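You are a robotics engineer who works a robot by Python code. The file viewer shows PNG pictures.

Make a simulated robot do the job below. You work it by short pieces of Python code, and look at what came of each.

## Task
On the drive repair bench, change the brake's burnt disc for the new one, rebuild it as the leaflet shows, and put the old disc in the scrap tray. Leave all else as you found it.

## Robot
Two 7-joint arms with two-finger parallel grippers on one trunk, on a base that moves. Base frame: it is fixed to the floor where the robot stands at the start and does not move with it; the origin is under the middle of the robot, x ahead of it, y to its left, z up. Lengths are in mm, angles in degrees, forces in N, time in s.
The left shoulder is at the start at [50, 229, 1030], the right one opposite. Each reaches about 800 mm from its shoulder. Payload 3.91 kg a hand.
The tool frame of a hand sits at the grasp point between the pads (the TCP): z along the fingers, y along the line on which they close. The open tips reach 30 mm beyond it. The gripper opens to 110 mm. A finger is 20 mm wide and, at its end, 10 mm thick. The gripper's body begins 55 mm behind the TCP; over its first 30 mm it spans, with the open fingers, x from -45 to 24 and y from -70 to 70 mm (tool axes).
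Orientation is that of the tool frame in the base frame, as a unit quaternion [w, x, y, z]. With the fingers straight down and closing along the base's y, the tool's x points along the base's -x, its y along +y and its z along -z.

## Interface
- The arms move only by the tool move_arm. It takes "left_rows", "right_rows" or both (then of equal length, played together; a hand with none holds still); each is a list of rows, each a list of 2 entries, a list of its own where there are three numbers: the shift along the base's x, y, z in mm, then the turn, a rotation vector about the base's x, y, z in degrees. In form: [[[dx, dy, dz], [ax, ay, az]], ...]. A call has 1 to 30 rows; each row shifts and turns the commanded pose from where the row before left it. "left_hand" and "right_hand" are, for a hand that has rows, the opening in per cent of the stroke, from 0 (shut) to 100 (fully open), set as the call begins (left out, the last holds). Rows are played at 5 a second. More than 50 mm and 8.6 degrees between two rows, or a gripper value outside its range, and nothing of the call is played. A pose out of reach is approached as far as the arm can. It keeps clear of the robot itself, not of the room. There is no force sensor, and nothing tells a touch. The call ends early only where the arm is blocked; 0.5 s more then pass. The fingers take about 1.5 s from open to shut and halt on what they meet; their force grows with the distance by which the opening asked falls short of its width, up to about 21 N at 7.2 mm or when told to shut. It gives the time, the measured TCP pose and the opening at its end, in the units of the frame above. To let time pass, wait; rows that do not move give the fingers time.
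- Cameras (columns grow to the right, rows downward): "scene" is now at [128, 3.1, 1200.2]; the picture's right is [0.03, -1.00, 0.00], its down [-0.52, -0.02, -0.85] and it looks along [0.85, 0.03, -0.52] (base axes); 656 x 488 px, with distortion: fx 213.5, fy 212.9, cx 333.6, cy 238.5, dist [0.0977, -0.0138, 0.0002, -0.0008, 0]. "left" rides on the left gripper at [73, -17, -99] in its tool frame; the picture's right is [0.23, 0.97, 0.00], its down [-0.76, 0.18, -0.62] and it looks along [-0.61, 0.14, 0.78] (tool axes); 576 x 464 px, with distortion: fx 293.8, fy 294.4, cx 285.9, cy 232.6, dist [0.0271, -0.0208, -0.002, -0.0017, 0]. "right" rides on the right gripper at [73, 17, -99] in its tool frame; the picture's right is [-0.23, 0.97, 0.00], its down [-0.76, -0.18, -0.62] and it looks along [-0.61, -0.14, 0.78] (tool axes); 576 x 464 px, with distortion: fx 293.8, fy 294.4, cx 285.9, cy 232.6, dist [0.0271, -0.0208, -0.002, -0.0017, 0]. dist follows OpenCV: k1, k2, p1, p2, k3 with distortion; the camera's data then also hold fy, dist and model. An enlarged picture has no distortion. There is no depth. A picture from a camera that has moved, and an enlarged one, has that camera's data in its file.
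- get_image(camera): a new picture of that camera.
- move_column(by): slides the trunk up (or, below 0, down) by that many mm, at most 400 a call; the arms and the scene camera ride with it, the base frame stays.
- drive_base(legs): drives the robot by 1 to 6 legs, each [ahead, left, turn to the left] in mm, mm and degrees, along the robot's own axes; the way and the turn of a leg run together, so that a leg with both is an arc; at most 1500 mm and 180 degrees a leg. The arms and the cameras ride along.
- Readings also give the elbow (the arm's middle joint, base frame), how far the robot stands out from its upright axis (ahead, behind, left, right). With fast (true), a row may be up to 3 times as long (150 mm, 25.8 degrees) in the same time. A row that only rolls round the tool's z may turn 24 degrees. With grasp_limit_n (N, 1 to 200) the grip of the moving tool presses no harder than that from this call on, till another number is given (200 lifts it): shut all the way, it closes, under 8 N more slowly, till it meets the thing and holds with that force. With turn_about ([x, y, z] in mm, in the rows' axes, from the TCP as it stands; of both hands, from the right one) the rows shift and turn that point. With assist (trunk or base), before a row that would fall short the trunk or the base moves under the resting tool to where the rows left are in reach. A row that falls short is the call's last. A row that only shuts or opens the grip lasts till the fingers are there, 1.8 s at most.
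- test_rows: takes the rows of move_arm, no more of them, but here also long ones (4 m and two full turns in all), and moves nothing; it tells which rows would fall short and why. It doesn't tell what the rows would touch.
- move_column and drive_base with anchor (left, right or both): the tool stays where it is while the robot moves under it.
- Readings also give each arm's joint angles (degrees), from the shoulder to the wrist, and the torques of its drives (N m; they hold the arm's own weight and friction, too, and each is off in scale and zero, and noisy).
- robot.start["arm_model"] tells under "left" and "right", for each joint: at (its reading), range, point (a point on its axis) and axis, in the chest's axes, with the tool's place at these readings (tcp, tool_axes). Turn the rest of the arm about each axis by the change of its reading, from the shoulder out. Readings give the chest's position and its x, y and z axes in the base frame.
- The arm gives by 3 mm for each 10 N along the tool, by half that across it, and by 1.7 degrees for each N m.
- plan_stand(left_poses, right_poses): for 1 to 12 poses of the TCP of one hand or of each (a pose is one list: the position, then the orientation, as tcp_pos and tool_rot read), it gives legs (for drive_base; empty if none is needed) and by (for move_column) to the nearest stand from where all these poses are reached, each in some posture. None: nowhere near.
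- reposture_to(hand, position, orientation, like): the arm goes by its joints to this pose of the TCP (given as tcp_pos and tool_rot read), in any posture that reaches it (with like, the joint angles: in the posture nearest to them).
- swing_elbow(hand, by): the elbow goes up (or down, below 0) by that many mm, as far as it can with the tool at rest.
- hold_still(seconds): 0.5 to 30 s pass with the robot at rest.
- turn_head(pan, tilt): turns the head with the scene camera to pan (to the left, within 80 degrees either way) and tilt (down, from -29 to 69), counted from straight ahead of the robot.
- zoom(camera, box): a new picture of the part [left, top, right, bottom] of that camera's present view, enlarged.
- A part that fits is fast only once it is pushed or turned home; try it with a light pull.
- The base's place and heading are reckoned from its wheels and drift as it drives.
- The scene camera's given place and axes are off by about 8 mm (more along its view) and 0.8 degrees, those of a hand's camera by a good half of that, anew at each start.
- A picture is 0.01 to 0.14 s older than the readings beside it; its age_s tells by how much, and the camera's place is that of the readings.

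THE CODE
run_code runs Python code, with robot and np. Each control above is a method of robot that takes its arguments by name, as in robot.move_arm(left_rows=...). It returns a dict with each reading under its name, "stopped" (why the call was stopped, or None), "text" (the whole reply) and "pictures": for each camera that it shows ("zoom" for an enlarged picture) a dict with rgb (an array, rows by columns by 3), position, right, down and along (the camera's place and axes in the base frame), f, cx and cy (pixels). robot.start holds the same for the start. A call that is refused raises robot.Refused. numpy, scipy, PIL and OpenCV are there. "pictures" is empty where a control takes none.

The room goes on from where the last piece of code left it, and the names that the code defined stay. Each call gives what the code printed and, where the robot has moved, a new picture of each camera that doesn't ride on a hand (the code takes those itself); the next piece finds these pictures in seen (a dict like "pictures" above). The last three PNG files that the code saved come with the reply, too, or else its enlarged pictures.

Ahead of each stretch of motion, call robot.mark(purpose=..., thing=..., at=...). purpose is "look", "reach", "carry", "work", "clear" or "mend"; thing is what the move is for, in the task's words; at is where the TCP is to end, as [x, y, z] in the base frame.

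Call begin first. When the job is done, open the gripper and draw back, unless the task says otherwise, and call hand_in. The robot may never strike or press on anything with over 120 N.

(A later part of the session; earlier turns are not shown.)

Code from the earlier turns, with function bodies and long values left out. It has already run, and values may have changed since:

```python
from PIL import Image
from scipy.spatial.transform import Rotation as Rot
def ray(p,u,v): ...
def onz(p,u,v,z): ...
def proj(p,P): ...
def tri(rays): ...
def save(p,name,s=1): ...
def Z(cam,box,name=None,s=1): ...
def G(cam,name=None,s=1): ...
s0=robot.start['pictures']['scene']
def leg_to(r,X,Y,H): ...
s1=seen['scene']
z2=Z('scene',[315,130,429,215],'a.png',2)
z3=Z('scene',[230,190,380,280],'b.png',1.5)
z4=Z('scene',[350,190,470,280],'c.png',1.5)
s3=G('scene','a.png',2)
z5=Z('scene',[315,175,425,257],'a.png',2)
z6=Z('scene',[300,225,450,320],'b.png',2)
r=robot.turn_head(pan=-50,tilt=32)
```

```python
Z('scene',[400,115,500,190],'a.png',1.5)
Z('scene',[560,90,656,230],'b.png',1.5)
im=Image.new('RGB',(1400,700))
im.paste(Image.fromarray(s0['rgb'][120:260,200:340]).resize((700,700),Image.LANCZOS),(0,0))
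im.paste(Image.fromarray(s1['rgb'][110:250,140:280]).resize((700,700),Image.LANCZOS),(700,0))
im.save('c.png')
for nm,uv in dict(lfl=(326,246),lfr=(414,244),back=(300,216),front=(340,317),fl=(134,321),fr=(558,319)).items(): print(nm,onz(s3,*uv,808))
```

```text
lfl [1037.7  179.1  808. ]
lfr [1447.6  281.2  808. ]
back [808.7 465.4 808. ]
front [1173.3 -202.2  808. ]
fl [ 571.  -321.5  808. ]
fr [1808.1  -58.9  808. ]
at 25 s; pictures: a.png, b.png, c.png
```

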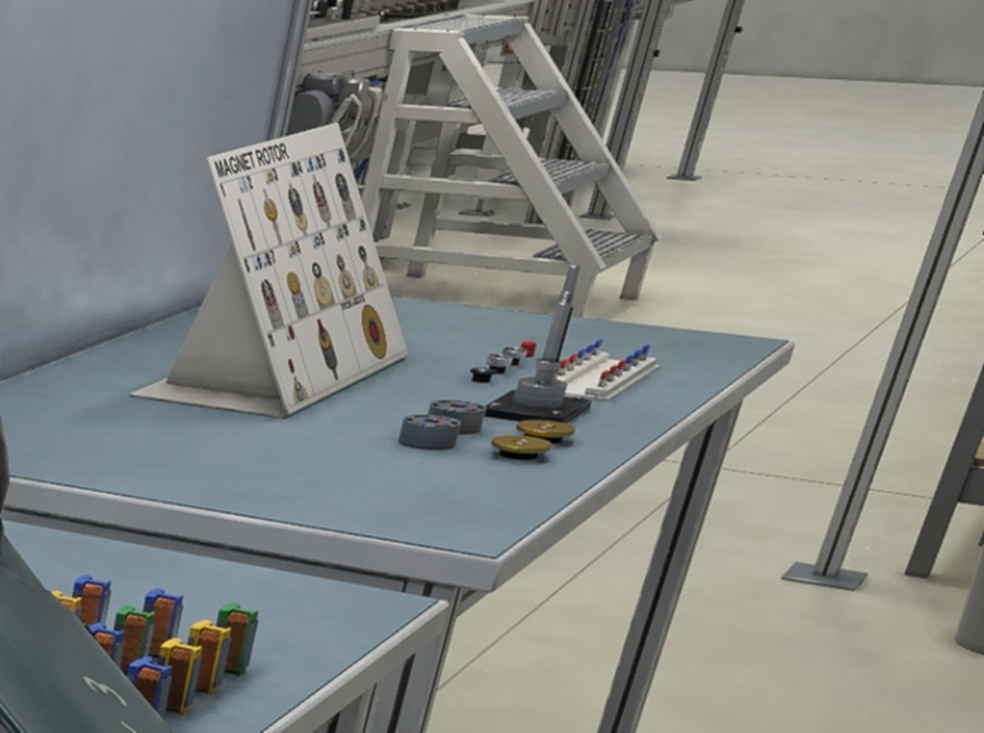

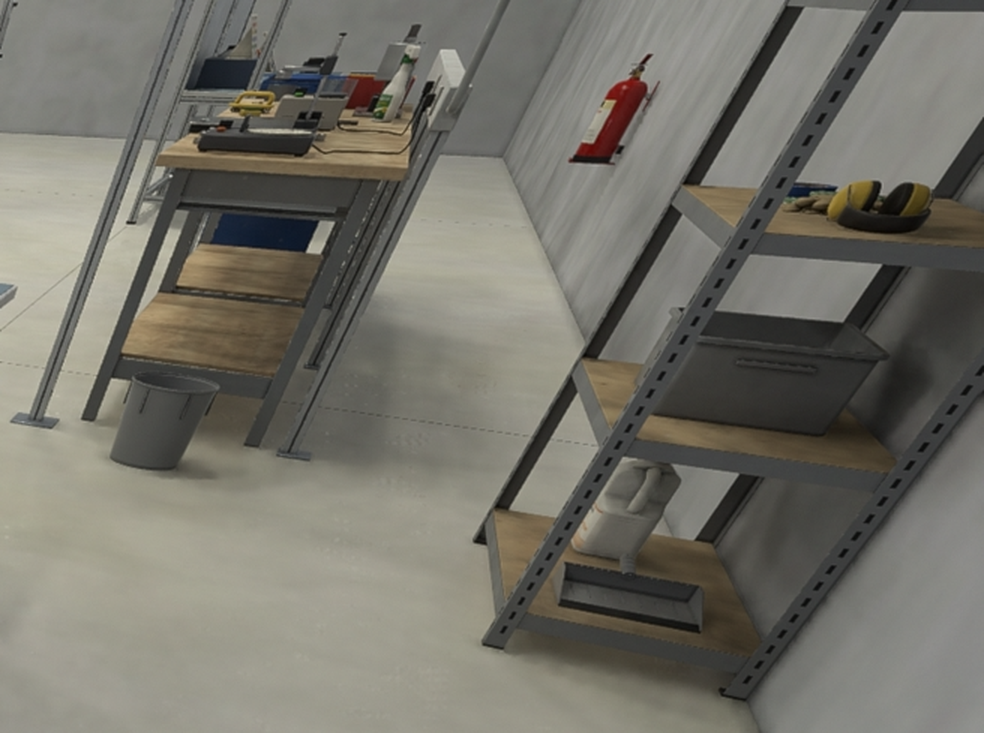

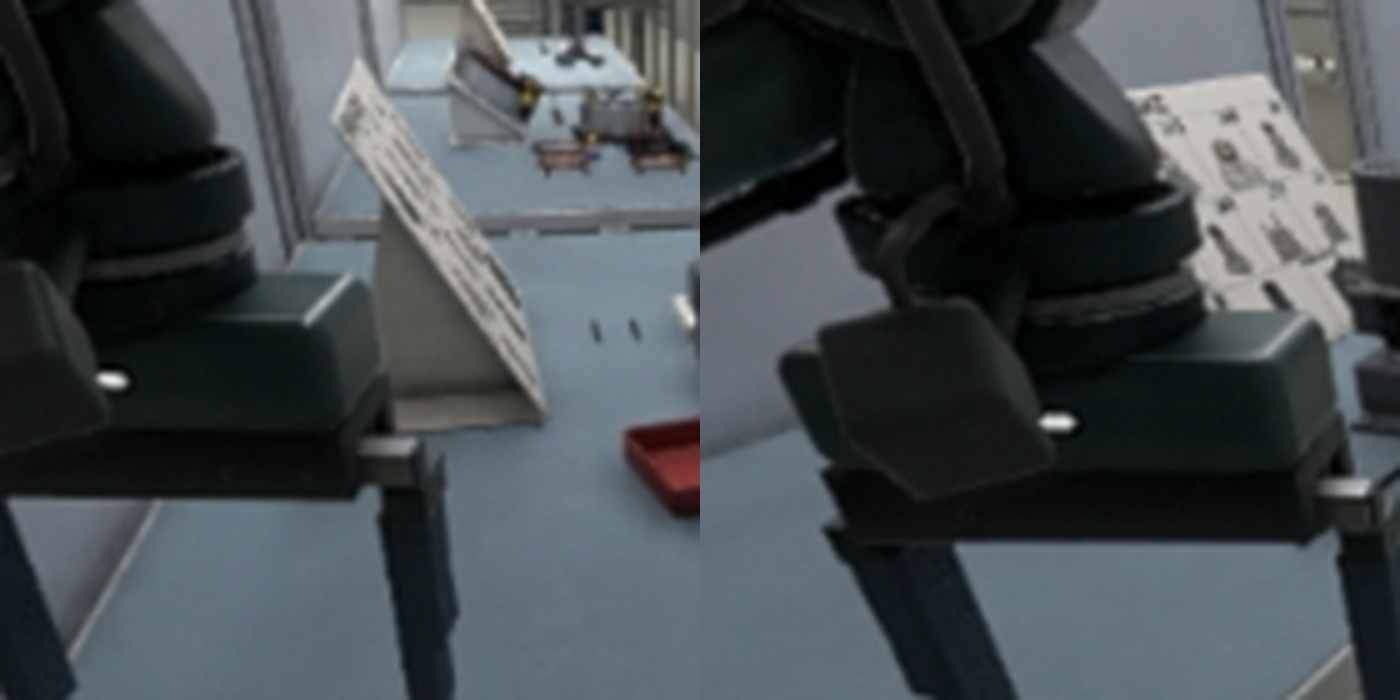

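```python
r=robot.turn_head(pan=70,tilt=28)
s5=G('scene','a.png',2)
```

```text
at 27 s; pictures: scene, a.png
```

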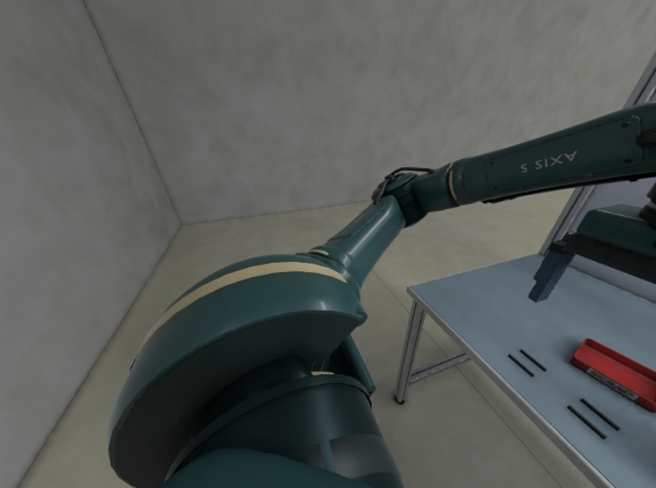

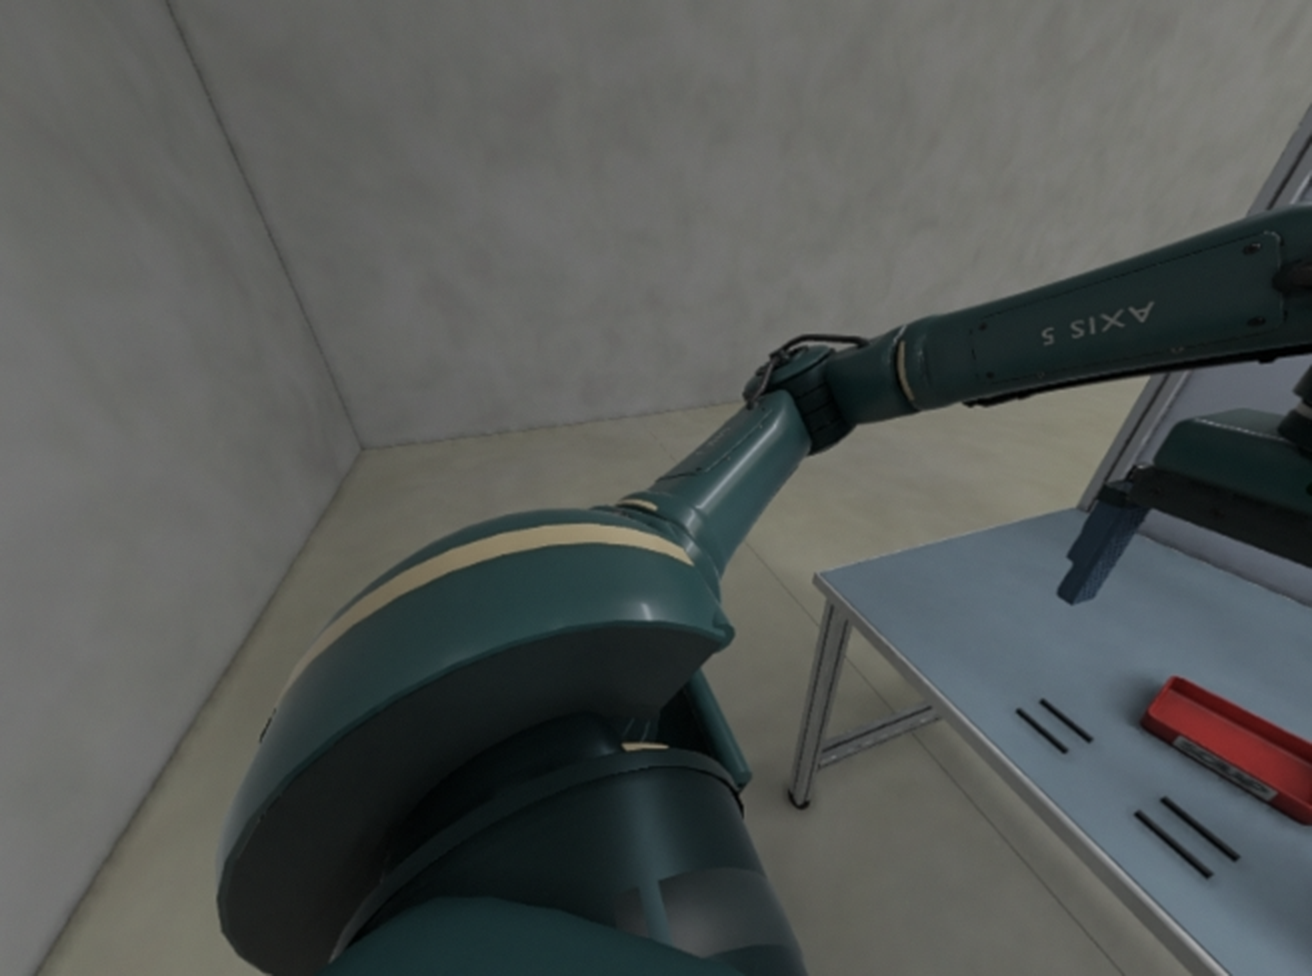

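```python
r=robot.turn_head(pan=-72,tilt=22)
s6=G('scene','a.png',2)
```

```text
at 30 s; pictures: scene, a.png
```

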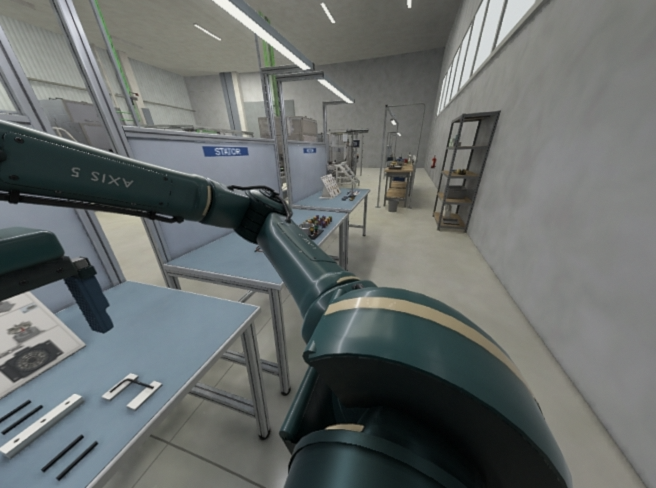

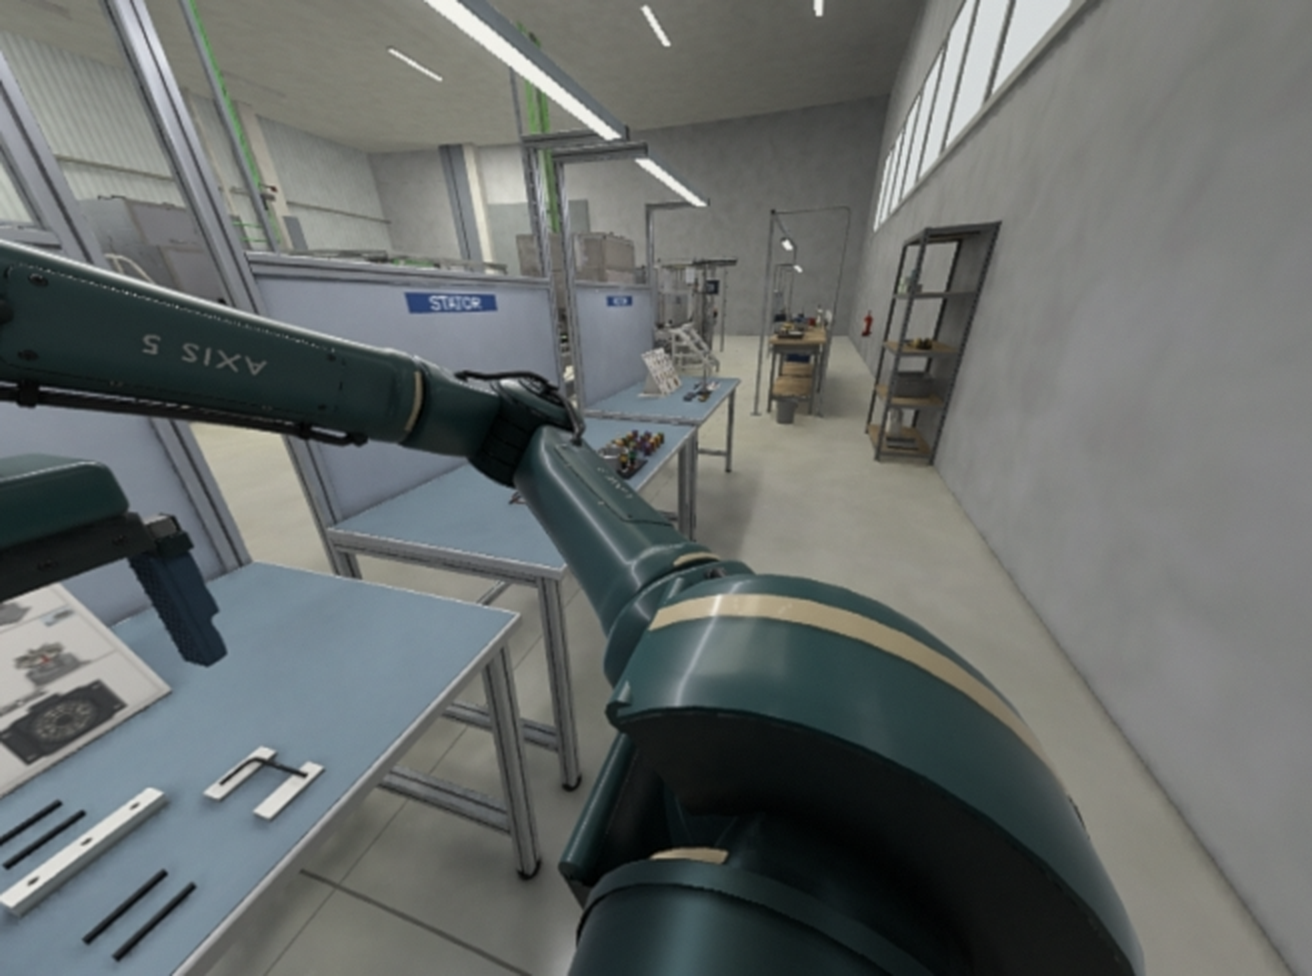

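```python
Z('scene',[420,105,520,235],'a.png',1.7)
Z('scene',[280,160,380,245],'b.png',1.7)
Z('scene',[0,280,130,410],'c.png',1.5)
```

```text
at 30 s; pictures: a.png, b.png, c.png
```

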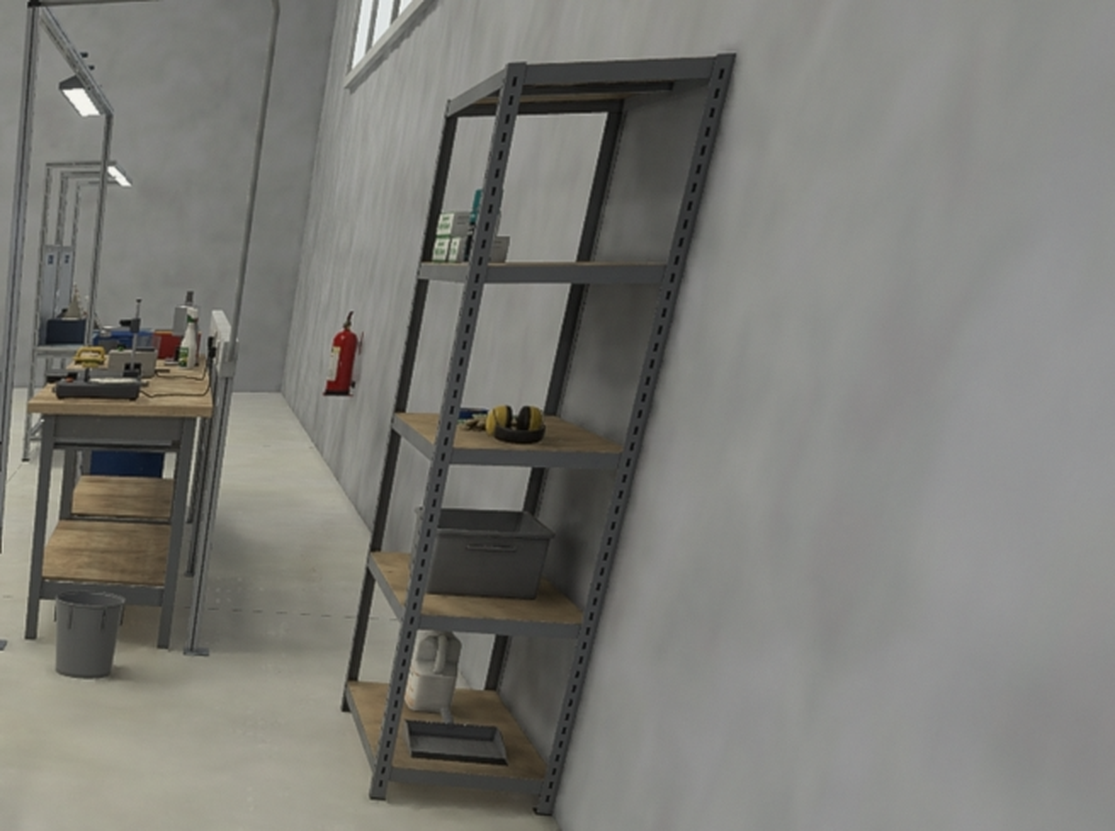

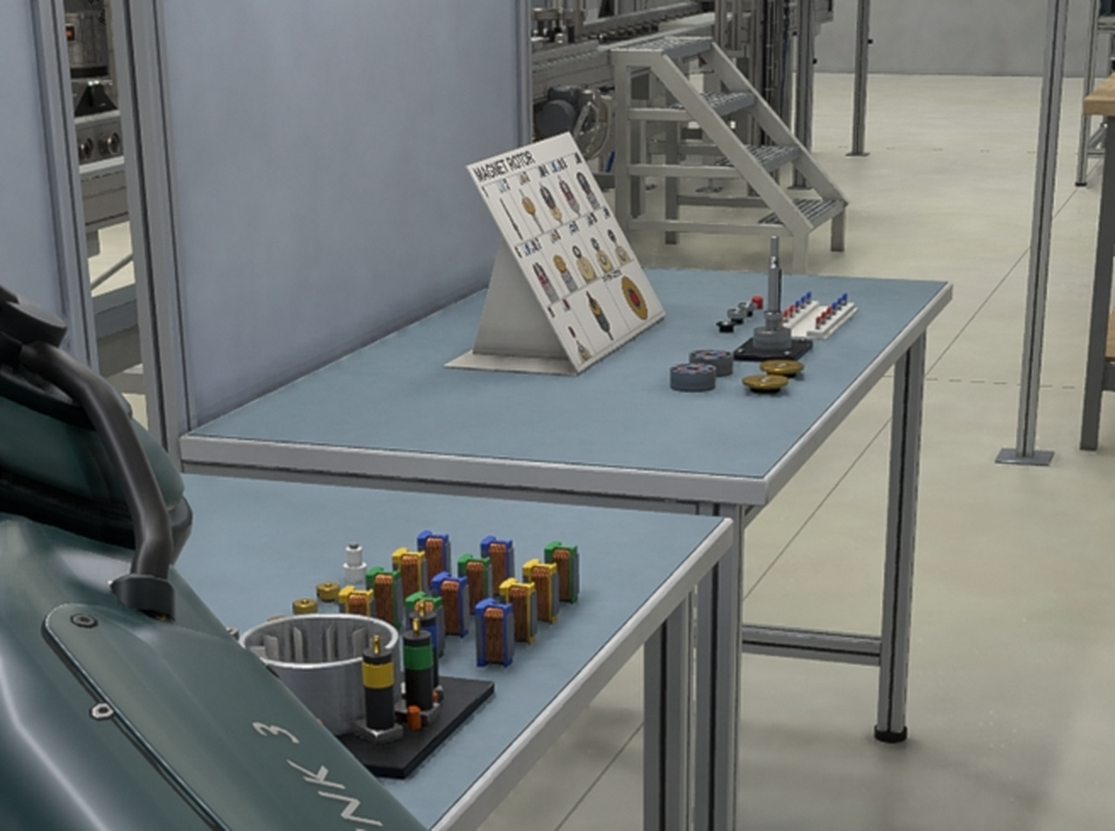

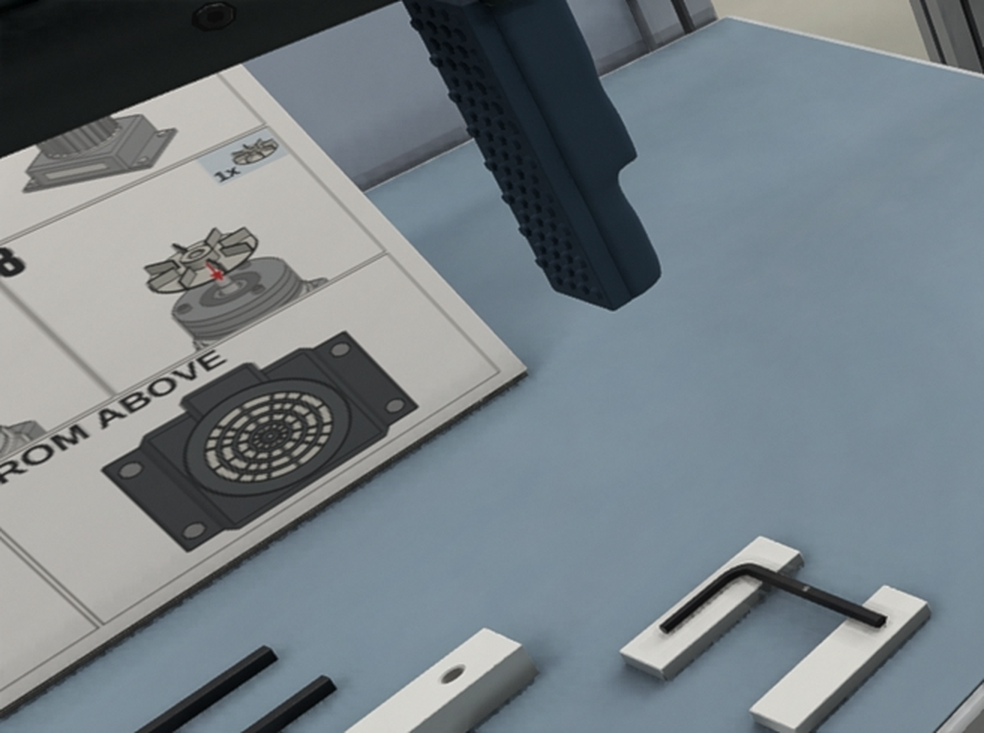

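```python
print(tri([ray(z2,341/2,474/2),ray(z5,343/2,620/2)]))
print(tri([ray(z2,88/2,102/2),ray(z5,112/2,82/2)]))
print(tri([ray(z2,110/2,935/2),ray(z5,134/2,848/2)]))
print(tri([ray(z2,1228/2,908/2),ray(z5,1170/2,815/2)]))
print(tri([ray(z3,586/1.5,426/1.5),ray(z6,196/2,597/2)]))
print(tri([ray(z3,897/1.5,424/1.5),ray(z6,562/2,594/2)]))
print(tri([ray(z4,668/1.5,572/1.5),ray(z6,1043/2,747/2)]))
print(tri([ray(z4,300/1.5,316/1.5),ray(z6,704/2,449/2)]))
print(onz(z6,0,866/2,808),onz(z6,655,857/2,808))
```

```text
(array([1148.8,  -27.4, 1034.9]), [np.float64(0.6302728462265954), np.float64(0.6302728462266041)])
(array([ 998.3,  321.1, 1071.3]), [np.float64(0.6426103521447372), np.float64(0.6426103521446226)])
(array([1034.8,  180.6,  805.5]), [np.float64(0.9774941929132588), np.float64(0.9774941929133016)])
(array([1444.9,  288.2,  805.9]), [np.float64(0.11446965780407123), np.float64(0.11446965780418987)])
(array([1082.5,  -77.4,  811.7]), [np.float64(0.6639626449950577), np.float64(0.6639626449951666)])
(array([1232.9,  -44.3,  811.2]), [np.float64(0.5321141761789081), np.float64(0.5321141761794462)])
(array([1425.8,  -77.1,  797.6]), [np.float64(0.23315845638240135), np.float64(0.23315845638285224)])
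(array([1288.3,   52. ,  820.7]), [np.float64(0.6690140859802788), np.float64(0.6690140859805436)])
[1046.3 -220.4  808. ] [1510.8 -121.6  808. ]
at 30 s; pictures: none, as the robot has not moved
```

```python
robot.mark(purpose='reach',thing='brake on the drive repair bench',at=[1018,-117,1201])
r=robot.turn_head(pan=0,tilt=50)
H=102.;n=np.array([np.cos(np.radians(H)),np.sin(np.radians(H))])
W=np.array([1149,-27])-455*n
l=leg_to(r,W[0],W[1],H);print(W,l)
r=robot.drive_base(legs=[l])
print(r['text'])
s7=G('scene','a.png',2)
```

```text
[1243.6 -472.1] [296.4243189547013, -39.838541754846354, 0.5999999999999943]
time: 34.1
left_tcp_pos: [1018.8, -130.5, 1202.2]
left_tool_rot: [0.001, 0.779, -0.627, 0.0]
left_finger_gap: 110.0
left_joint angles: [99.0, 37.5, -66.2, 107.5, -73.0, 115.2, -104.7]
left_joint torques: [13.97, 1.08, 4.35, -1.21, 0.15, -0.05, 0.01]
left_elbow: [788.5, -268.6, 1258.0]
right_tcp_pos: [1307.7, -67.8, 1222.4]
right_tool_rot: [0.001, 0.779, -0.627, 0.0]
right_finger_gap: 110.0
right_joint angles: [105.8, 37.8, -71.1, 104.9, -69.0, 113.5, -106.3]
right_joint torques: [10.64, 0.2, 4.97, -2.37, 0.21, 0.02, -0.08]
right_elbow: [1577.7, -106.9, 1286.4]
trunk travel left (down, up): [-430.0, 73.0]
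robot x, y, heading: [1247.6, -478.6, 102.1]
stands out: [435.0, 295.0, 471.0, 471.0]
chest position: [1245.2, -480.8, 1209.5]
chest axes: [[-0.2126, 0.9771, -0.0005], [-0.9771, -0.2126, 0.0001], [0.0, 0.0005, 1.0]]
head pan, tilt: [-0.1, 50.0]
at 34 s; pictures: scene, a.png
```

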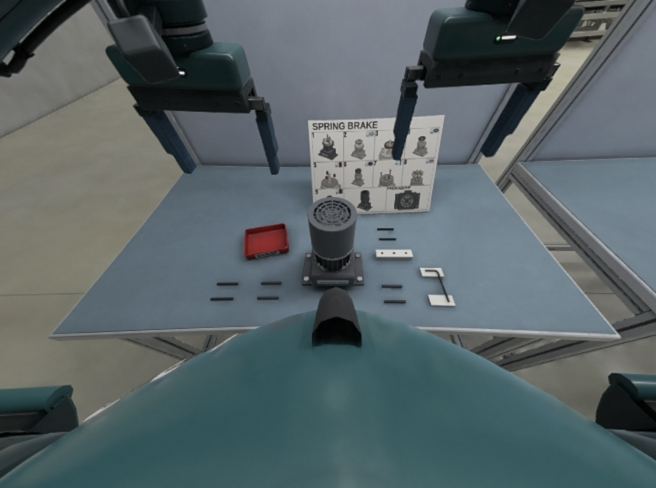

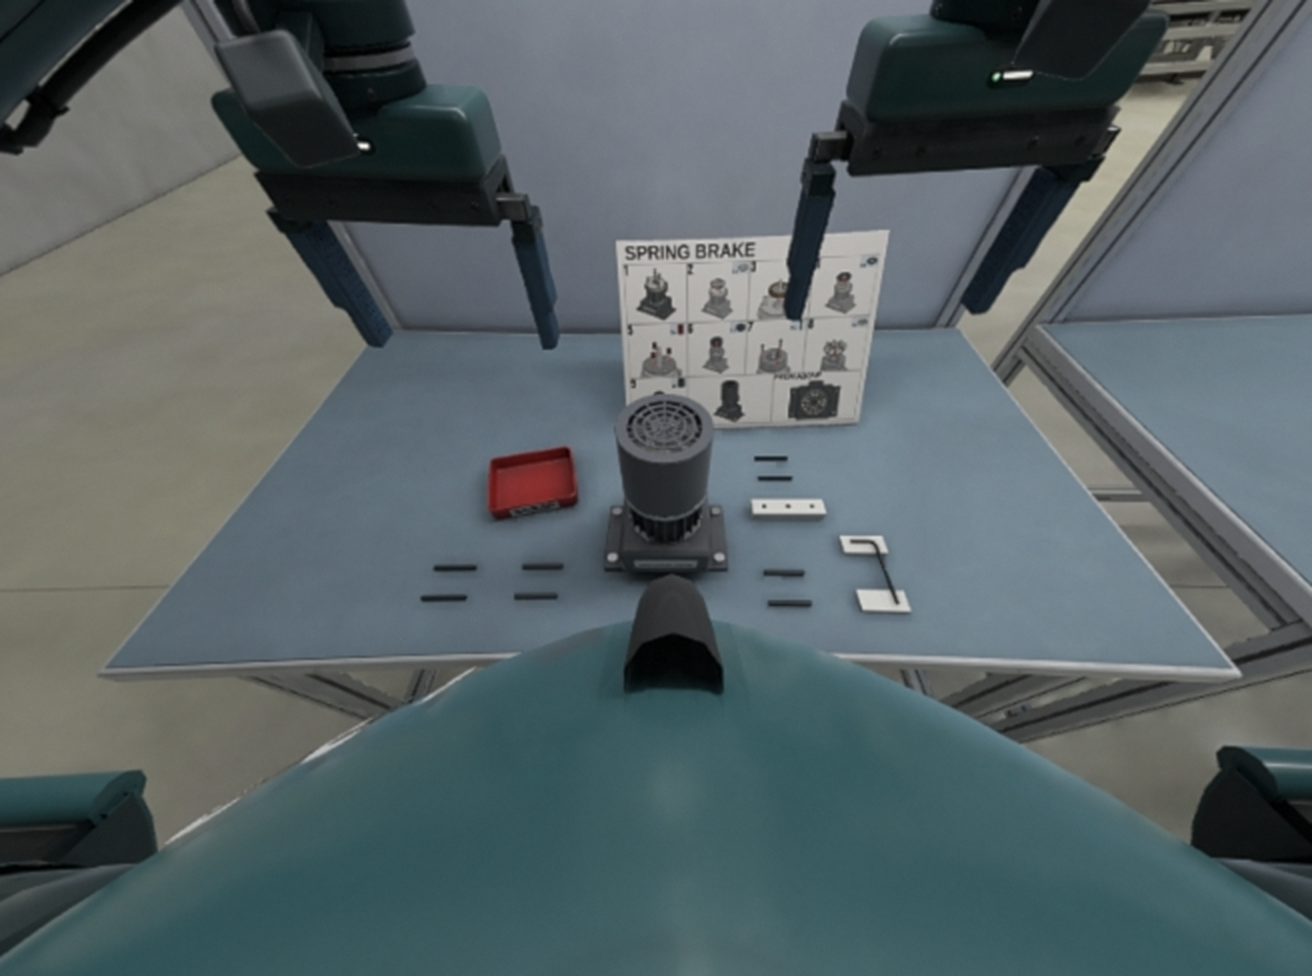

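```python
Z('scene',[305,112,380,172],'a.png',2)
Z('scene',[305,155,380,215],'b.png',2)
Z('scene',[365,112,450,218],'c.png',2)
```

```text
at 34 s; pictures: a.png, b.png, c.png
```

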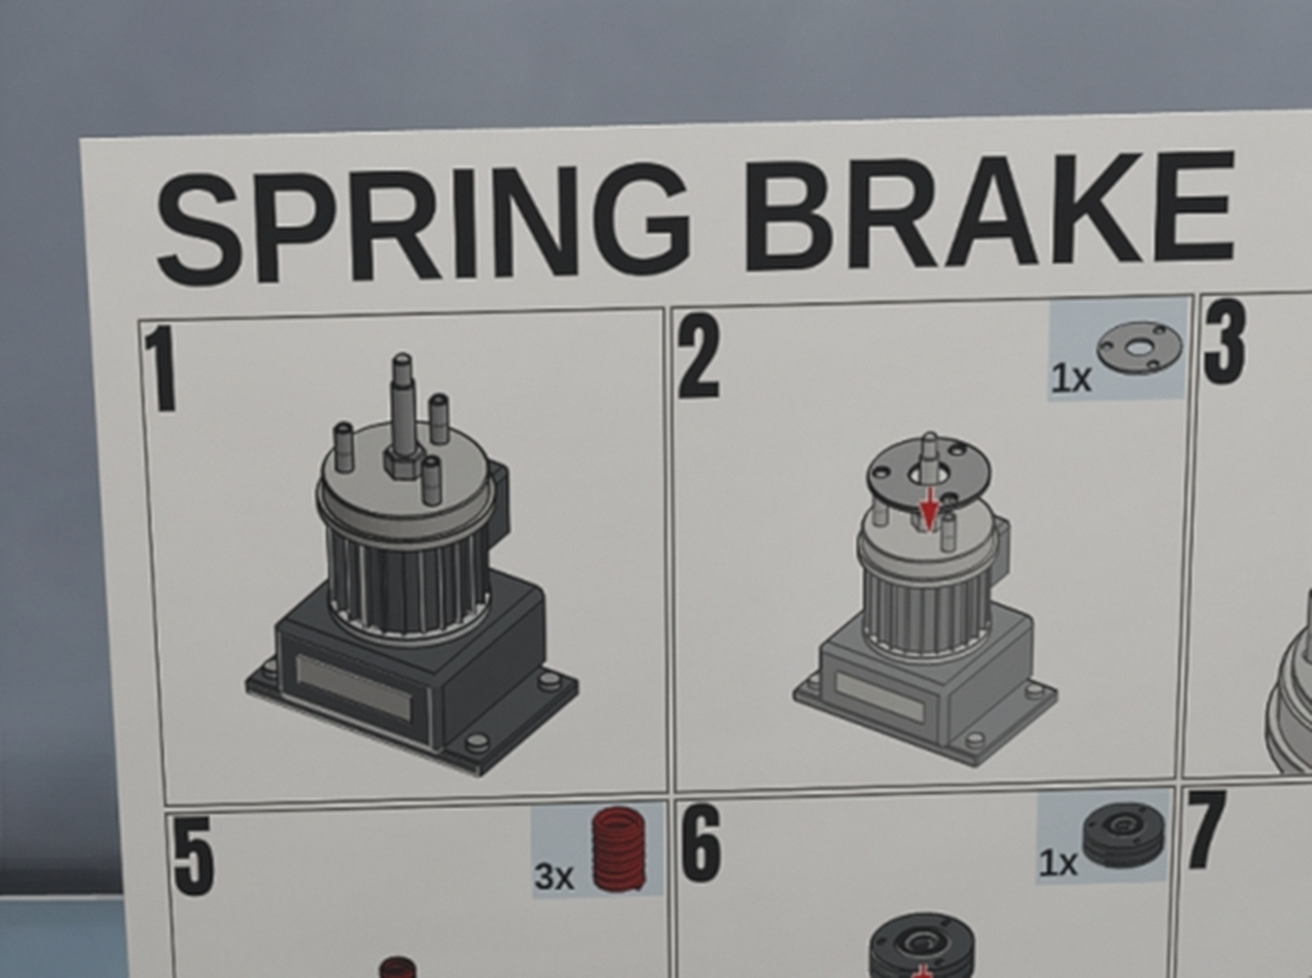

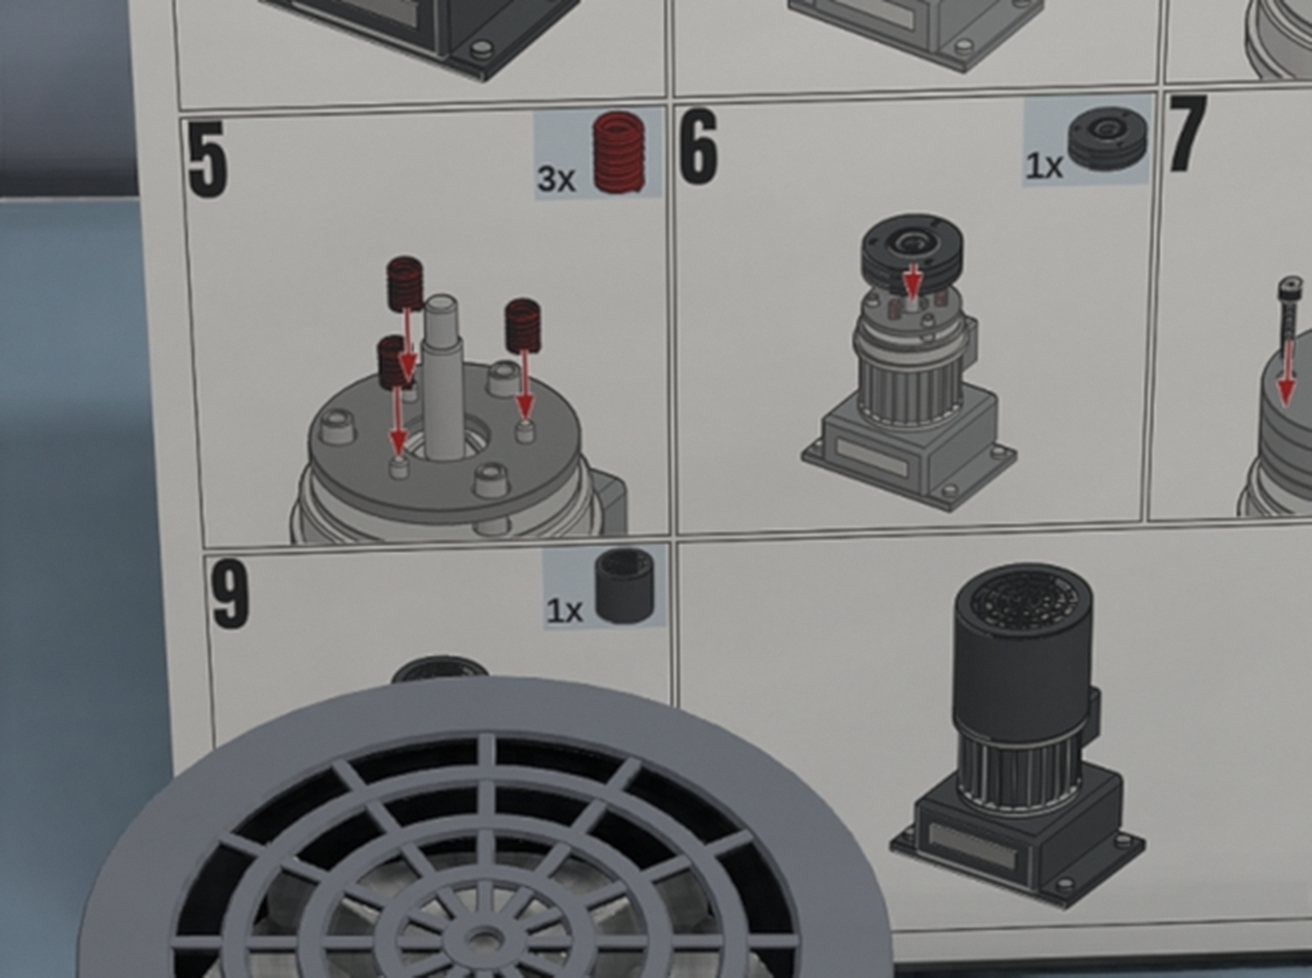

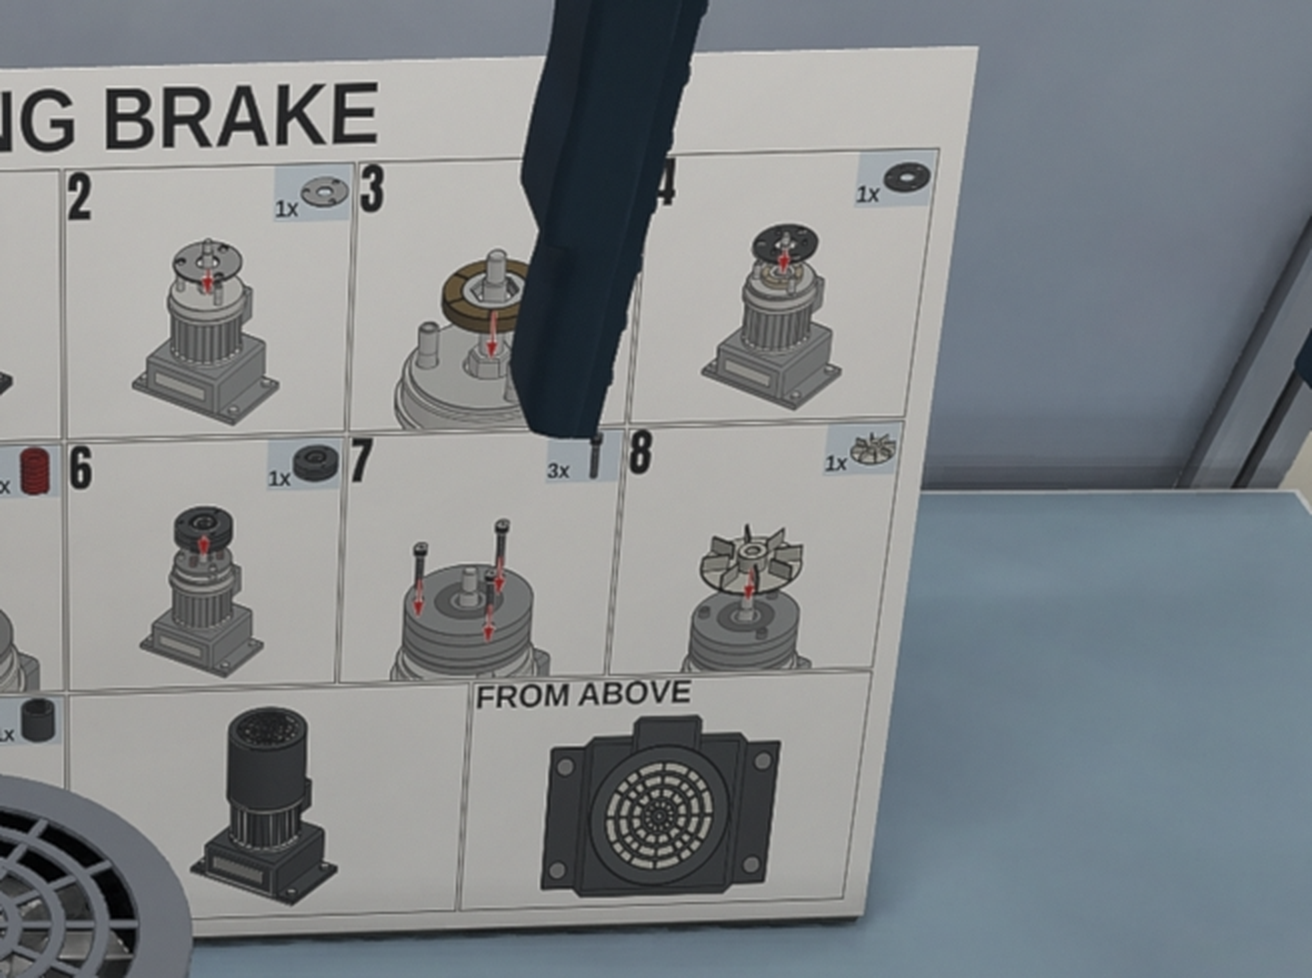

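```python
O=np.array([1245.2,-480.8,0.]);HB=102.2
RB=Rot.from_euler('z',HB,degrees=True).as_matrix()
def toB(P): return RB.T@(np.array(P,float)-O)
def toW(P): return RB@np.array(P,float)+O
def picB(p):
    q=dict(p);q['position']=toB(p['position'])
    for k in('right','down','along'): q[k]=RB.T@np.array(p[k])
    return q
def qR(q): return Rot.from_quat([q[1],q[2],q[3],q[0]]).as_matrix()
def Rq(R):
    q=Rot.from_matrix(R).as_quat();return [float(q[3]),float(q[0]),float(q[1]),float(q[2])]
def pose(r,h): return toB(r[h+'_tcp_pos']),RB.T@qR(r[h+'_tool_rot'])
def rv(v): return Rot.from_rotvec(np.radians(np.array(v,float))).as_matrix()
D0=np.diag([-1.,1,-1])
def ori(yaw=0,pitch=0,roll=0):
    # pitch>0: fingers lean forward (along yaw); roll about tool z
    return rv([0,0,yaw])@rv([0,-pitch,0])@D0@rv([0,0,roll])
AM=robot.start['arm_model']
def fk(h,q,full=False):
    m=AM[h];R=np.eye(3);t=np.zeros(3);pts=[];axs=[]
    for i in range(7):
        a=np.array(m['axis'][i]);a=a/np.linalg.norm(a);p=np.array(m['point'][i])
        pts.append(R@p+t);axs.append(R@a)
        Ri=Rot.from_rotvec(a*np.radians(q[i]-m['at'][i])).as_matrix()
        t=t+R@(p-Ri@p);R=R@Ri
    P=R@np.array(m['tcp'])+t;T=R@np.array(m['tool_axes']).T
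    return (P,T,pts,axs) if full else (P,T)
from scipy.optimize import least_squares
def ik(h,P,T,q0,cz=1209.5,w=0.02):
    rg=np.array(AM[h]['range']);P=np.array(P,float)-[0,0,cz];q0=np.clip(np.array(q0,float),rg[:,0]+.01,rg[:,1]-.01)
    def f(q):
        p,t=fk(h,q);return np.r_[p-P,3*np.degrees(Rot.from_matrix(t@T.T).as_rotvec()),w*(q-q0)]
    s=least_squares(f,q0,bounds=(rg[:,0],rg[:,1]));return s.x,np.linalg.norm(s.fun[:6])
CMD={h:pose(r,h) for h in('left','right')}
print(CMD)
def mkrows(h,wps,step=40,astep=7.5,start=None):
    P,T=start or CMD[h];rows=[]
    for wp in wps:
        P1=np.array(wp[0],float) if wp[0] is not None else P;T1=wp[1] if wp[1] is not None else T
        st=wp[2] if len(wp)>2 else step
        d=P1-P;a=np.degrees(Rot.from_matrix(T1@T.T).as_rotvec())
        n=max(1,int(np.ceil(max(np.linalg.norm(d)/st,np.linalg.norm(a)/astep)-1e-6)))
        rows+=[[(RB@d/n).tolist(),(RB@a/n).tolist()]]*n
        P,T=P1,T1
    return rows,(P,T)
b7=picB(s7)
for nm,P in dict(l0=[1034.8,180.6,805.5],r0=[1444.9,288.2,805.9],lt=[998.3,321.1,1071.3],mot=[1148.8,-27.4,1034.9]).items(): print(nm,toB(P))
Tr=ori(45,42);Pr=np.array([585,-510,960.])
Tl=ori(-45,42);Pl=np.array([585,470,960.])
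print(ik('right',Pr,Tr,r['right_joint angles']),ik('left',Pl,Tl,r['left_joint angles']))
rr,_=mkrows('right',[(Pr,Tr)]);ll,_=mkrows('left',[(Pl,Tl)])
print(len(rr),len(ll))
print(robot.test_rows(right_rows=rr)['text']);print(robot.test_rows(left_rows=ll)['text'])
zz=Z('scene',[195,195,325,315],'a.png',2);zz2=Z('scene',[360,205,470,315],'b.png',2)
```

```text
{'left': (array([ 390.2,  147.3, 1202.2]), array([[-1., -0., -0.],
       [-0.,  1.,  0.],
       [ 0.,  0., -1.]])), 'right': (array([ 390.5, -148.4, 1222.4]), array([[-1., -0., -0.],
       [-0.,  1.,  0.],
       [ 0.,  0., -1.]]))}
l0 [690.9  65.9 805.5]
r0 [ 709.4 -357.7  805.9]
lt [ 836.    71.9 1071.3]
mot [ 463.5   -1.6 1034.9]
(array([ 109.9,   66.4, -147. ,   82.6, -108.5,    1.9, -172. ]), np.float64(95.25808565879622)) (array([ 111.3,   64.6, -147. ,   86.3, -106. ,    4.5, -172. ]), np.float64(83.90979037586477))
13 12
right hand would fall short: row 8, 9, 10, 11, 12, 13 (row 8: joint 7 at its end (1 is at the shoulder); short by 39.0 mm and 5.0 degrees; another posture of the arm reaches the last pose; with assist the robot looks for a place from which the rows are in reach)
left hand would fall short: row 7, 8, 9, 10, 11, 12 (row 7: joint 7 at its end (1 is at the shoulder); short by 10.0 mm and 1.0 degrees; another posture of the arm reaches the last pose; with assist the robot looks for a place from which the rows are in reach)
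at 34 s; pictures: scene, a.png, b.png
```

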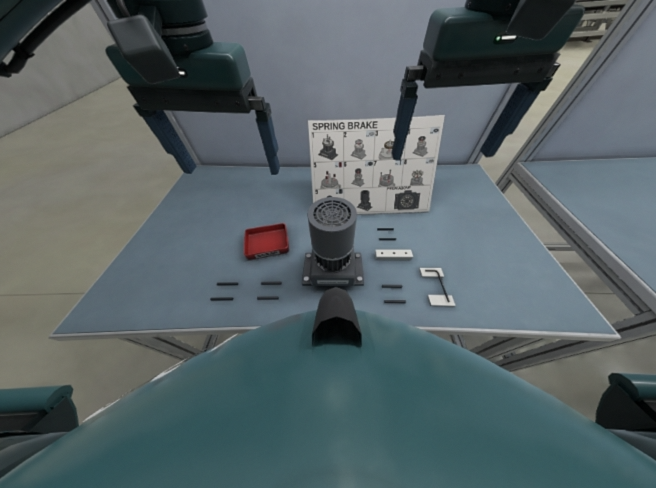

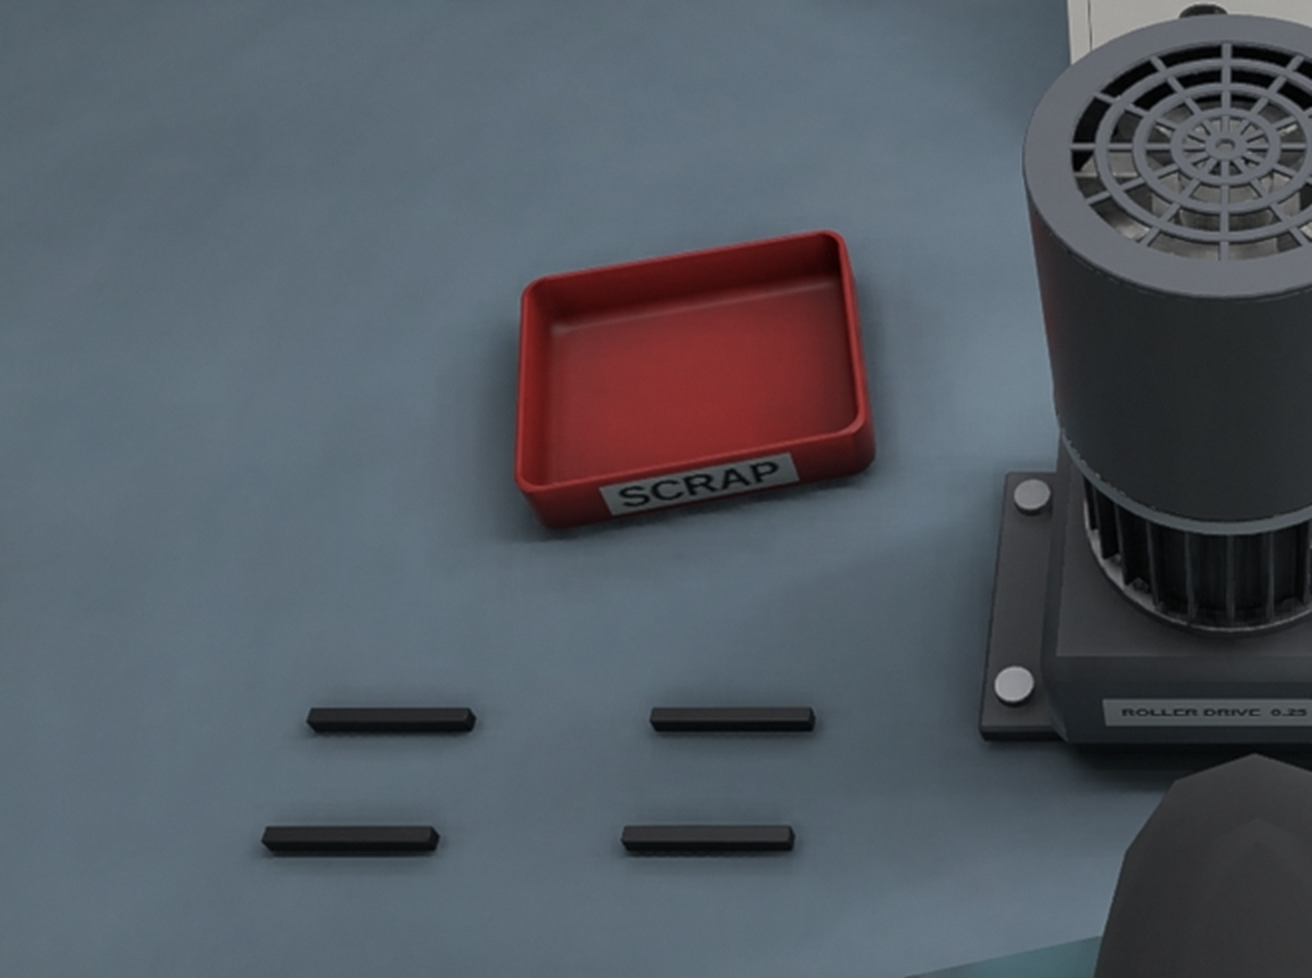

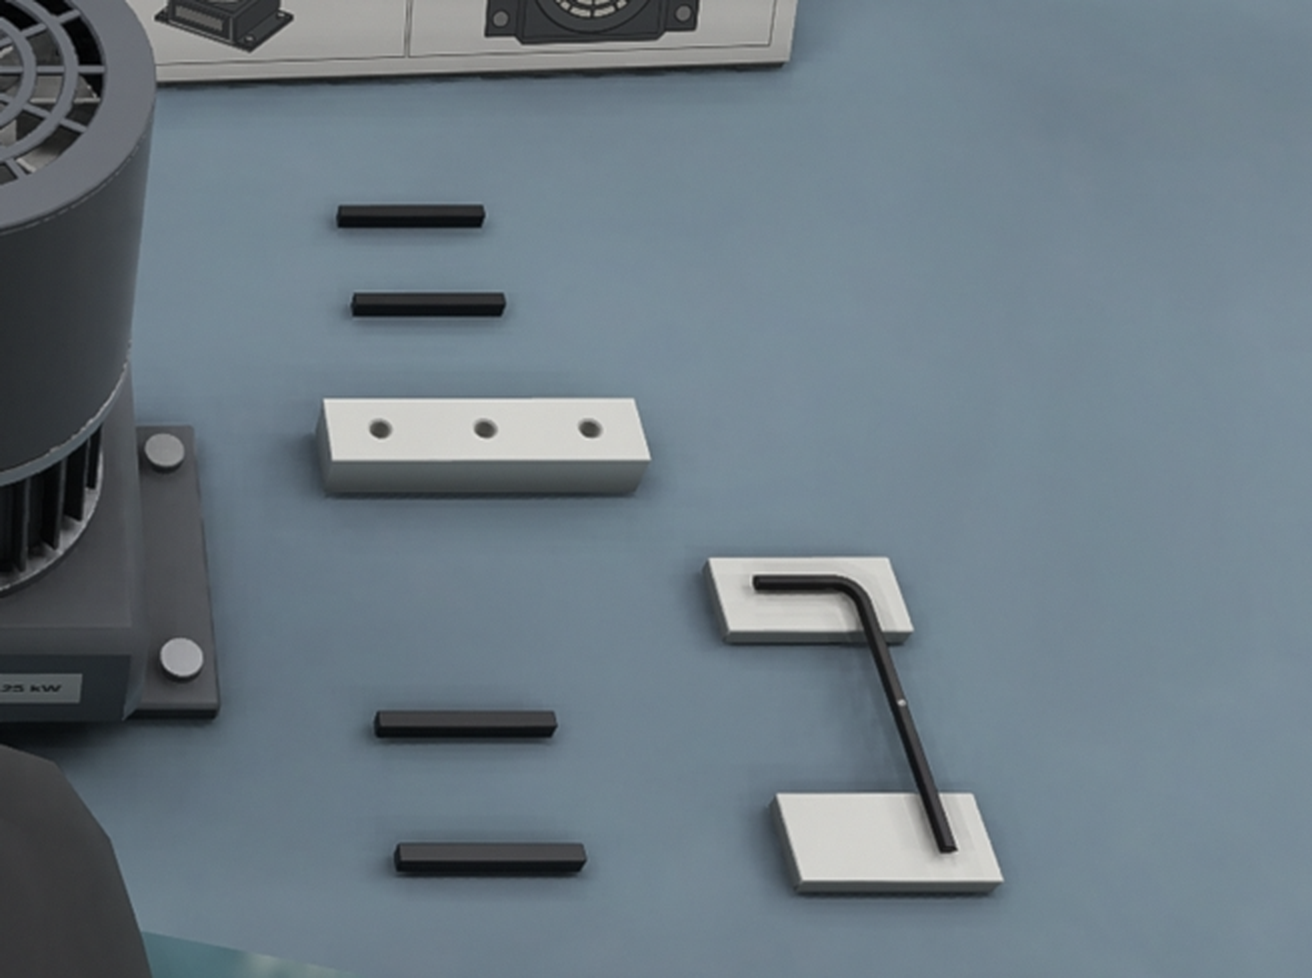

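```python
def simpath(h,wps,q0,cz=1209.5,start=None,step=40,astep=7.5):
    rows,_=mkrows(h,wps,step,astep,start);P,T=start or CMD[h];q=np.array(q0,float);out=[]
    for d,a in rows:
        P=P+RB.T@np.array(d);T=rv(RB.T@np.array(a))@T
        q,e=ik(h,P,T,q,cz);out.append((q,e))
    return out
Tr=ori(30,80,180);Pr=np.array([660,-500,930.])
Tl=ori(-35,80,180);Pl=np.array([660,400,930.])
wr=[([470,-330,1100],ori(-70,25)),([580,-450,1000],ori(10,55,150)),(Pr,Tr)]
wl=[([470,290,1100],ori(70,25)),([580,380,1000],ori(-10,55,-150)),(Pl,Tl)]
for h,w in(('right',wr),('left',wl)):
    o=simpath(h,w,r[h+'_joint angles'])
    print(len(o),[ (q.round(),round(e)) for q,e in o[::4]],o[-1])
    rows,_=mkrows(h,w)
    print(robot.test_rows(**{h+'_rows':rows[:30]})['text'])
```

```text
29 [(array([ 105.,   41.,  -73.,  107.,  -72.,  113., -103.]), 0), (array([103.,  50., -79., 111., -87., 111., -86.]), 0), (array([  98.,   55.,  -86.,  108., -103.,  109.,  -69.]), 0), (array([  92.,   64.,  -84.,  104., -106.,   93.,  -56.]), 0), (array([  84.,   72.,  -82.,  100., -104.,   67.,  -45.]), 0), (array([  74.,   76.,  -82.,   94., -101.,   37.,  -31.]), 0), (array([ 49.,  69., -60.,  73., -58.,  22., -67.]), 0), (array([  58.,   37.,  -37.,    8.,  -36.,   61., -108.]), 12)] (array([  57.7,   37.4,  -36.8,    7.5,  -35.9,   60.8, -108.5]), np.float64(11.684694978758923))
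right hand would fall short: row 29 (row 29: the arm is stretched; short by 10.0 mm and 3.0 degrees; the last pose is in reach with the trunk moved by -50.0 mm; with assist the robot looks for a place from which the rows are in reach)
29 [(array([  99.,   39.,  -68.,  108.,  -76.,  115., -100.]), 0), (array([ 97.,  46., -74., 111., -90., 114., -82.]), 0), (array([  93.,   49.,  -80.,  108., -104.,  114.,  -64.]), 0), (array([  87.,   57.,  -77.,  106., -108.,   98.,  -50.]), 0), (array([  77.,   67.,  -73.,  104., -110.,   72.,  -36.]), 0), (array([  66.,   72.,  -72.,  101., -116.,   43.,  -15.]), 0), (array([ 52.,  67., -66.,  85., -89.,  17., -33.]), 0), (array([ 42.,  38., -26.,  39., -47.,  50., -97.]), 0)] (array([ 42.3,  38.3, -26.3,  38.7, -46.8,  49.8, -97. ]), np.float64(0.013460513567209084))
every row is in reach
at 34 s; pictures: scene
```

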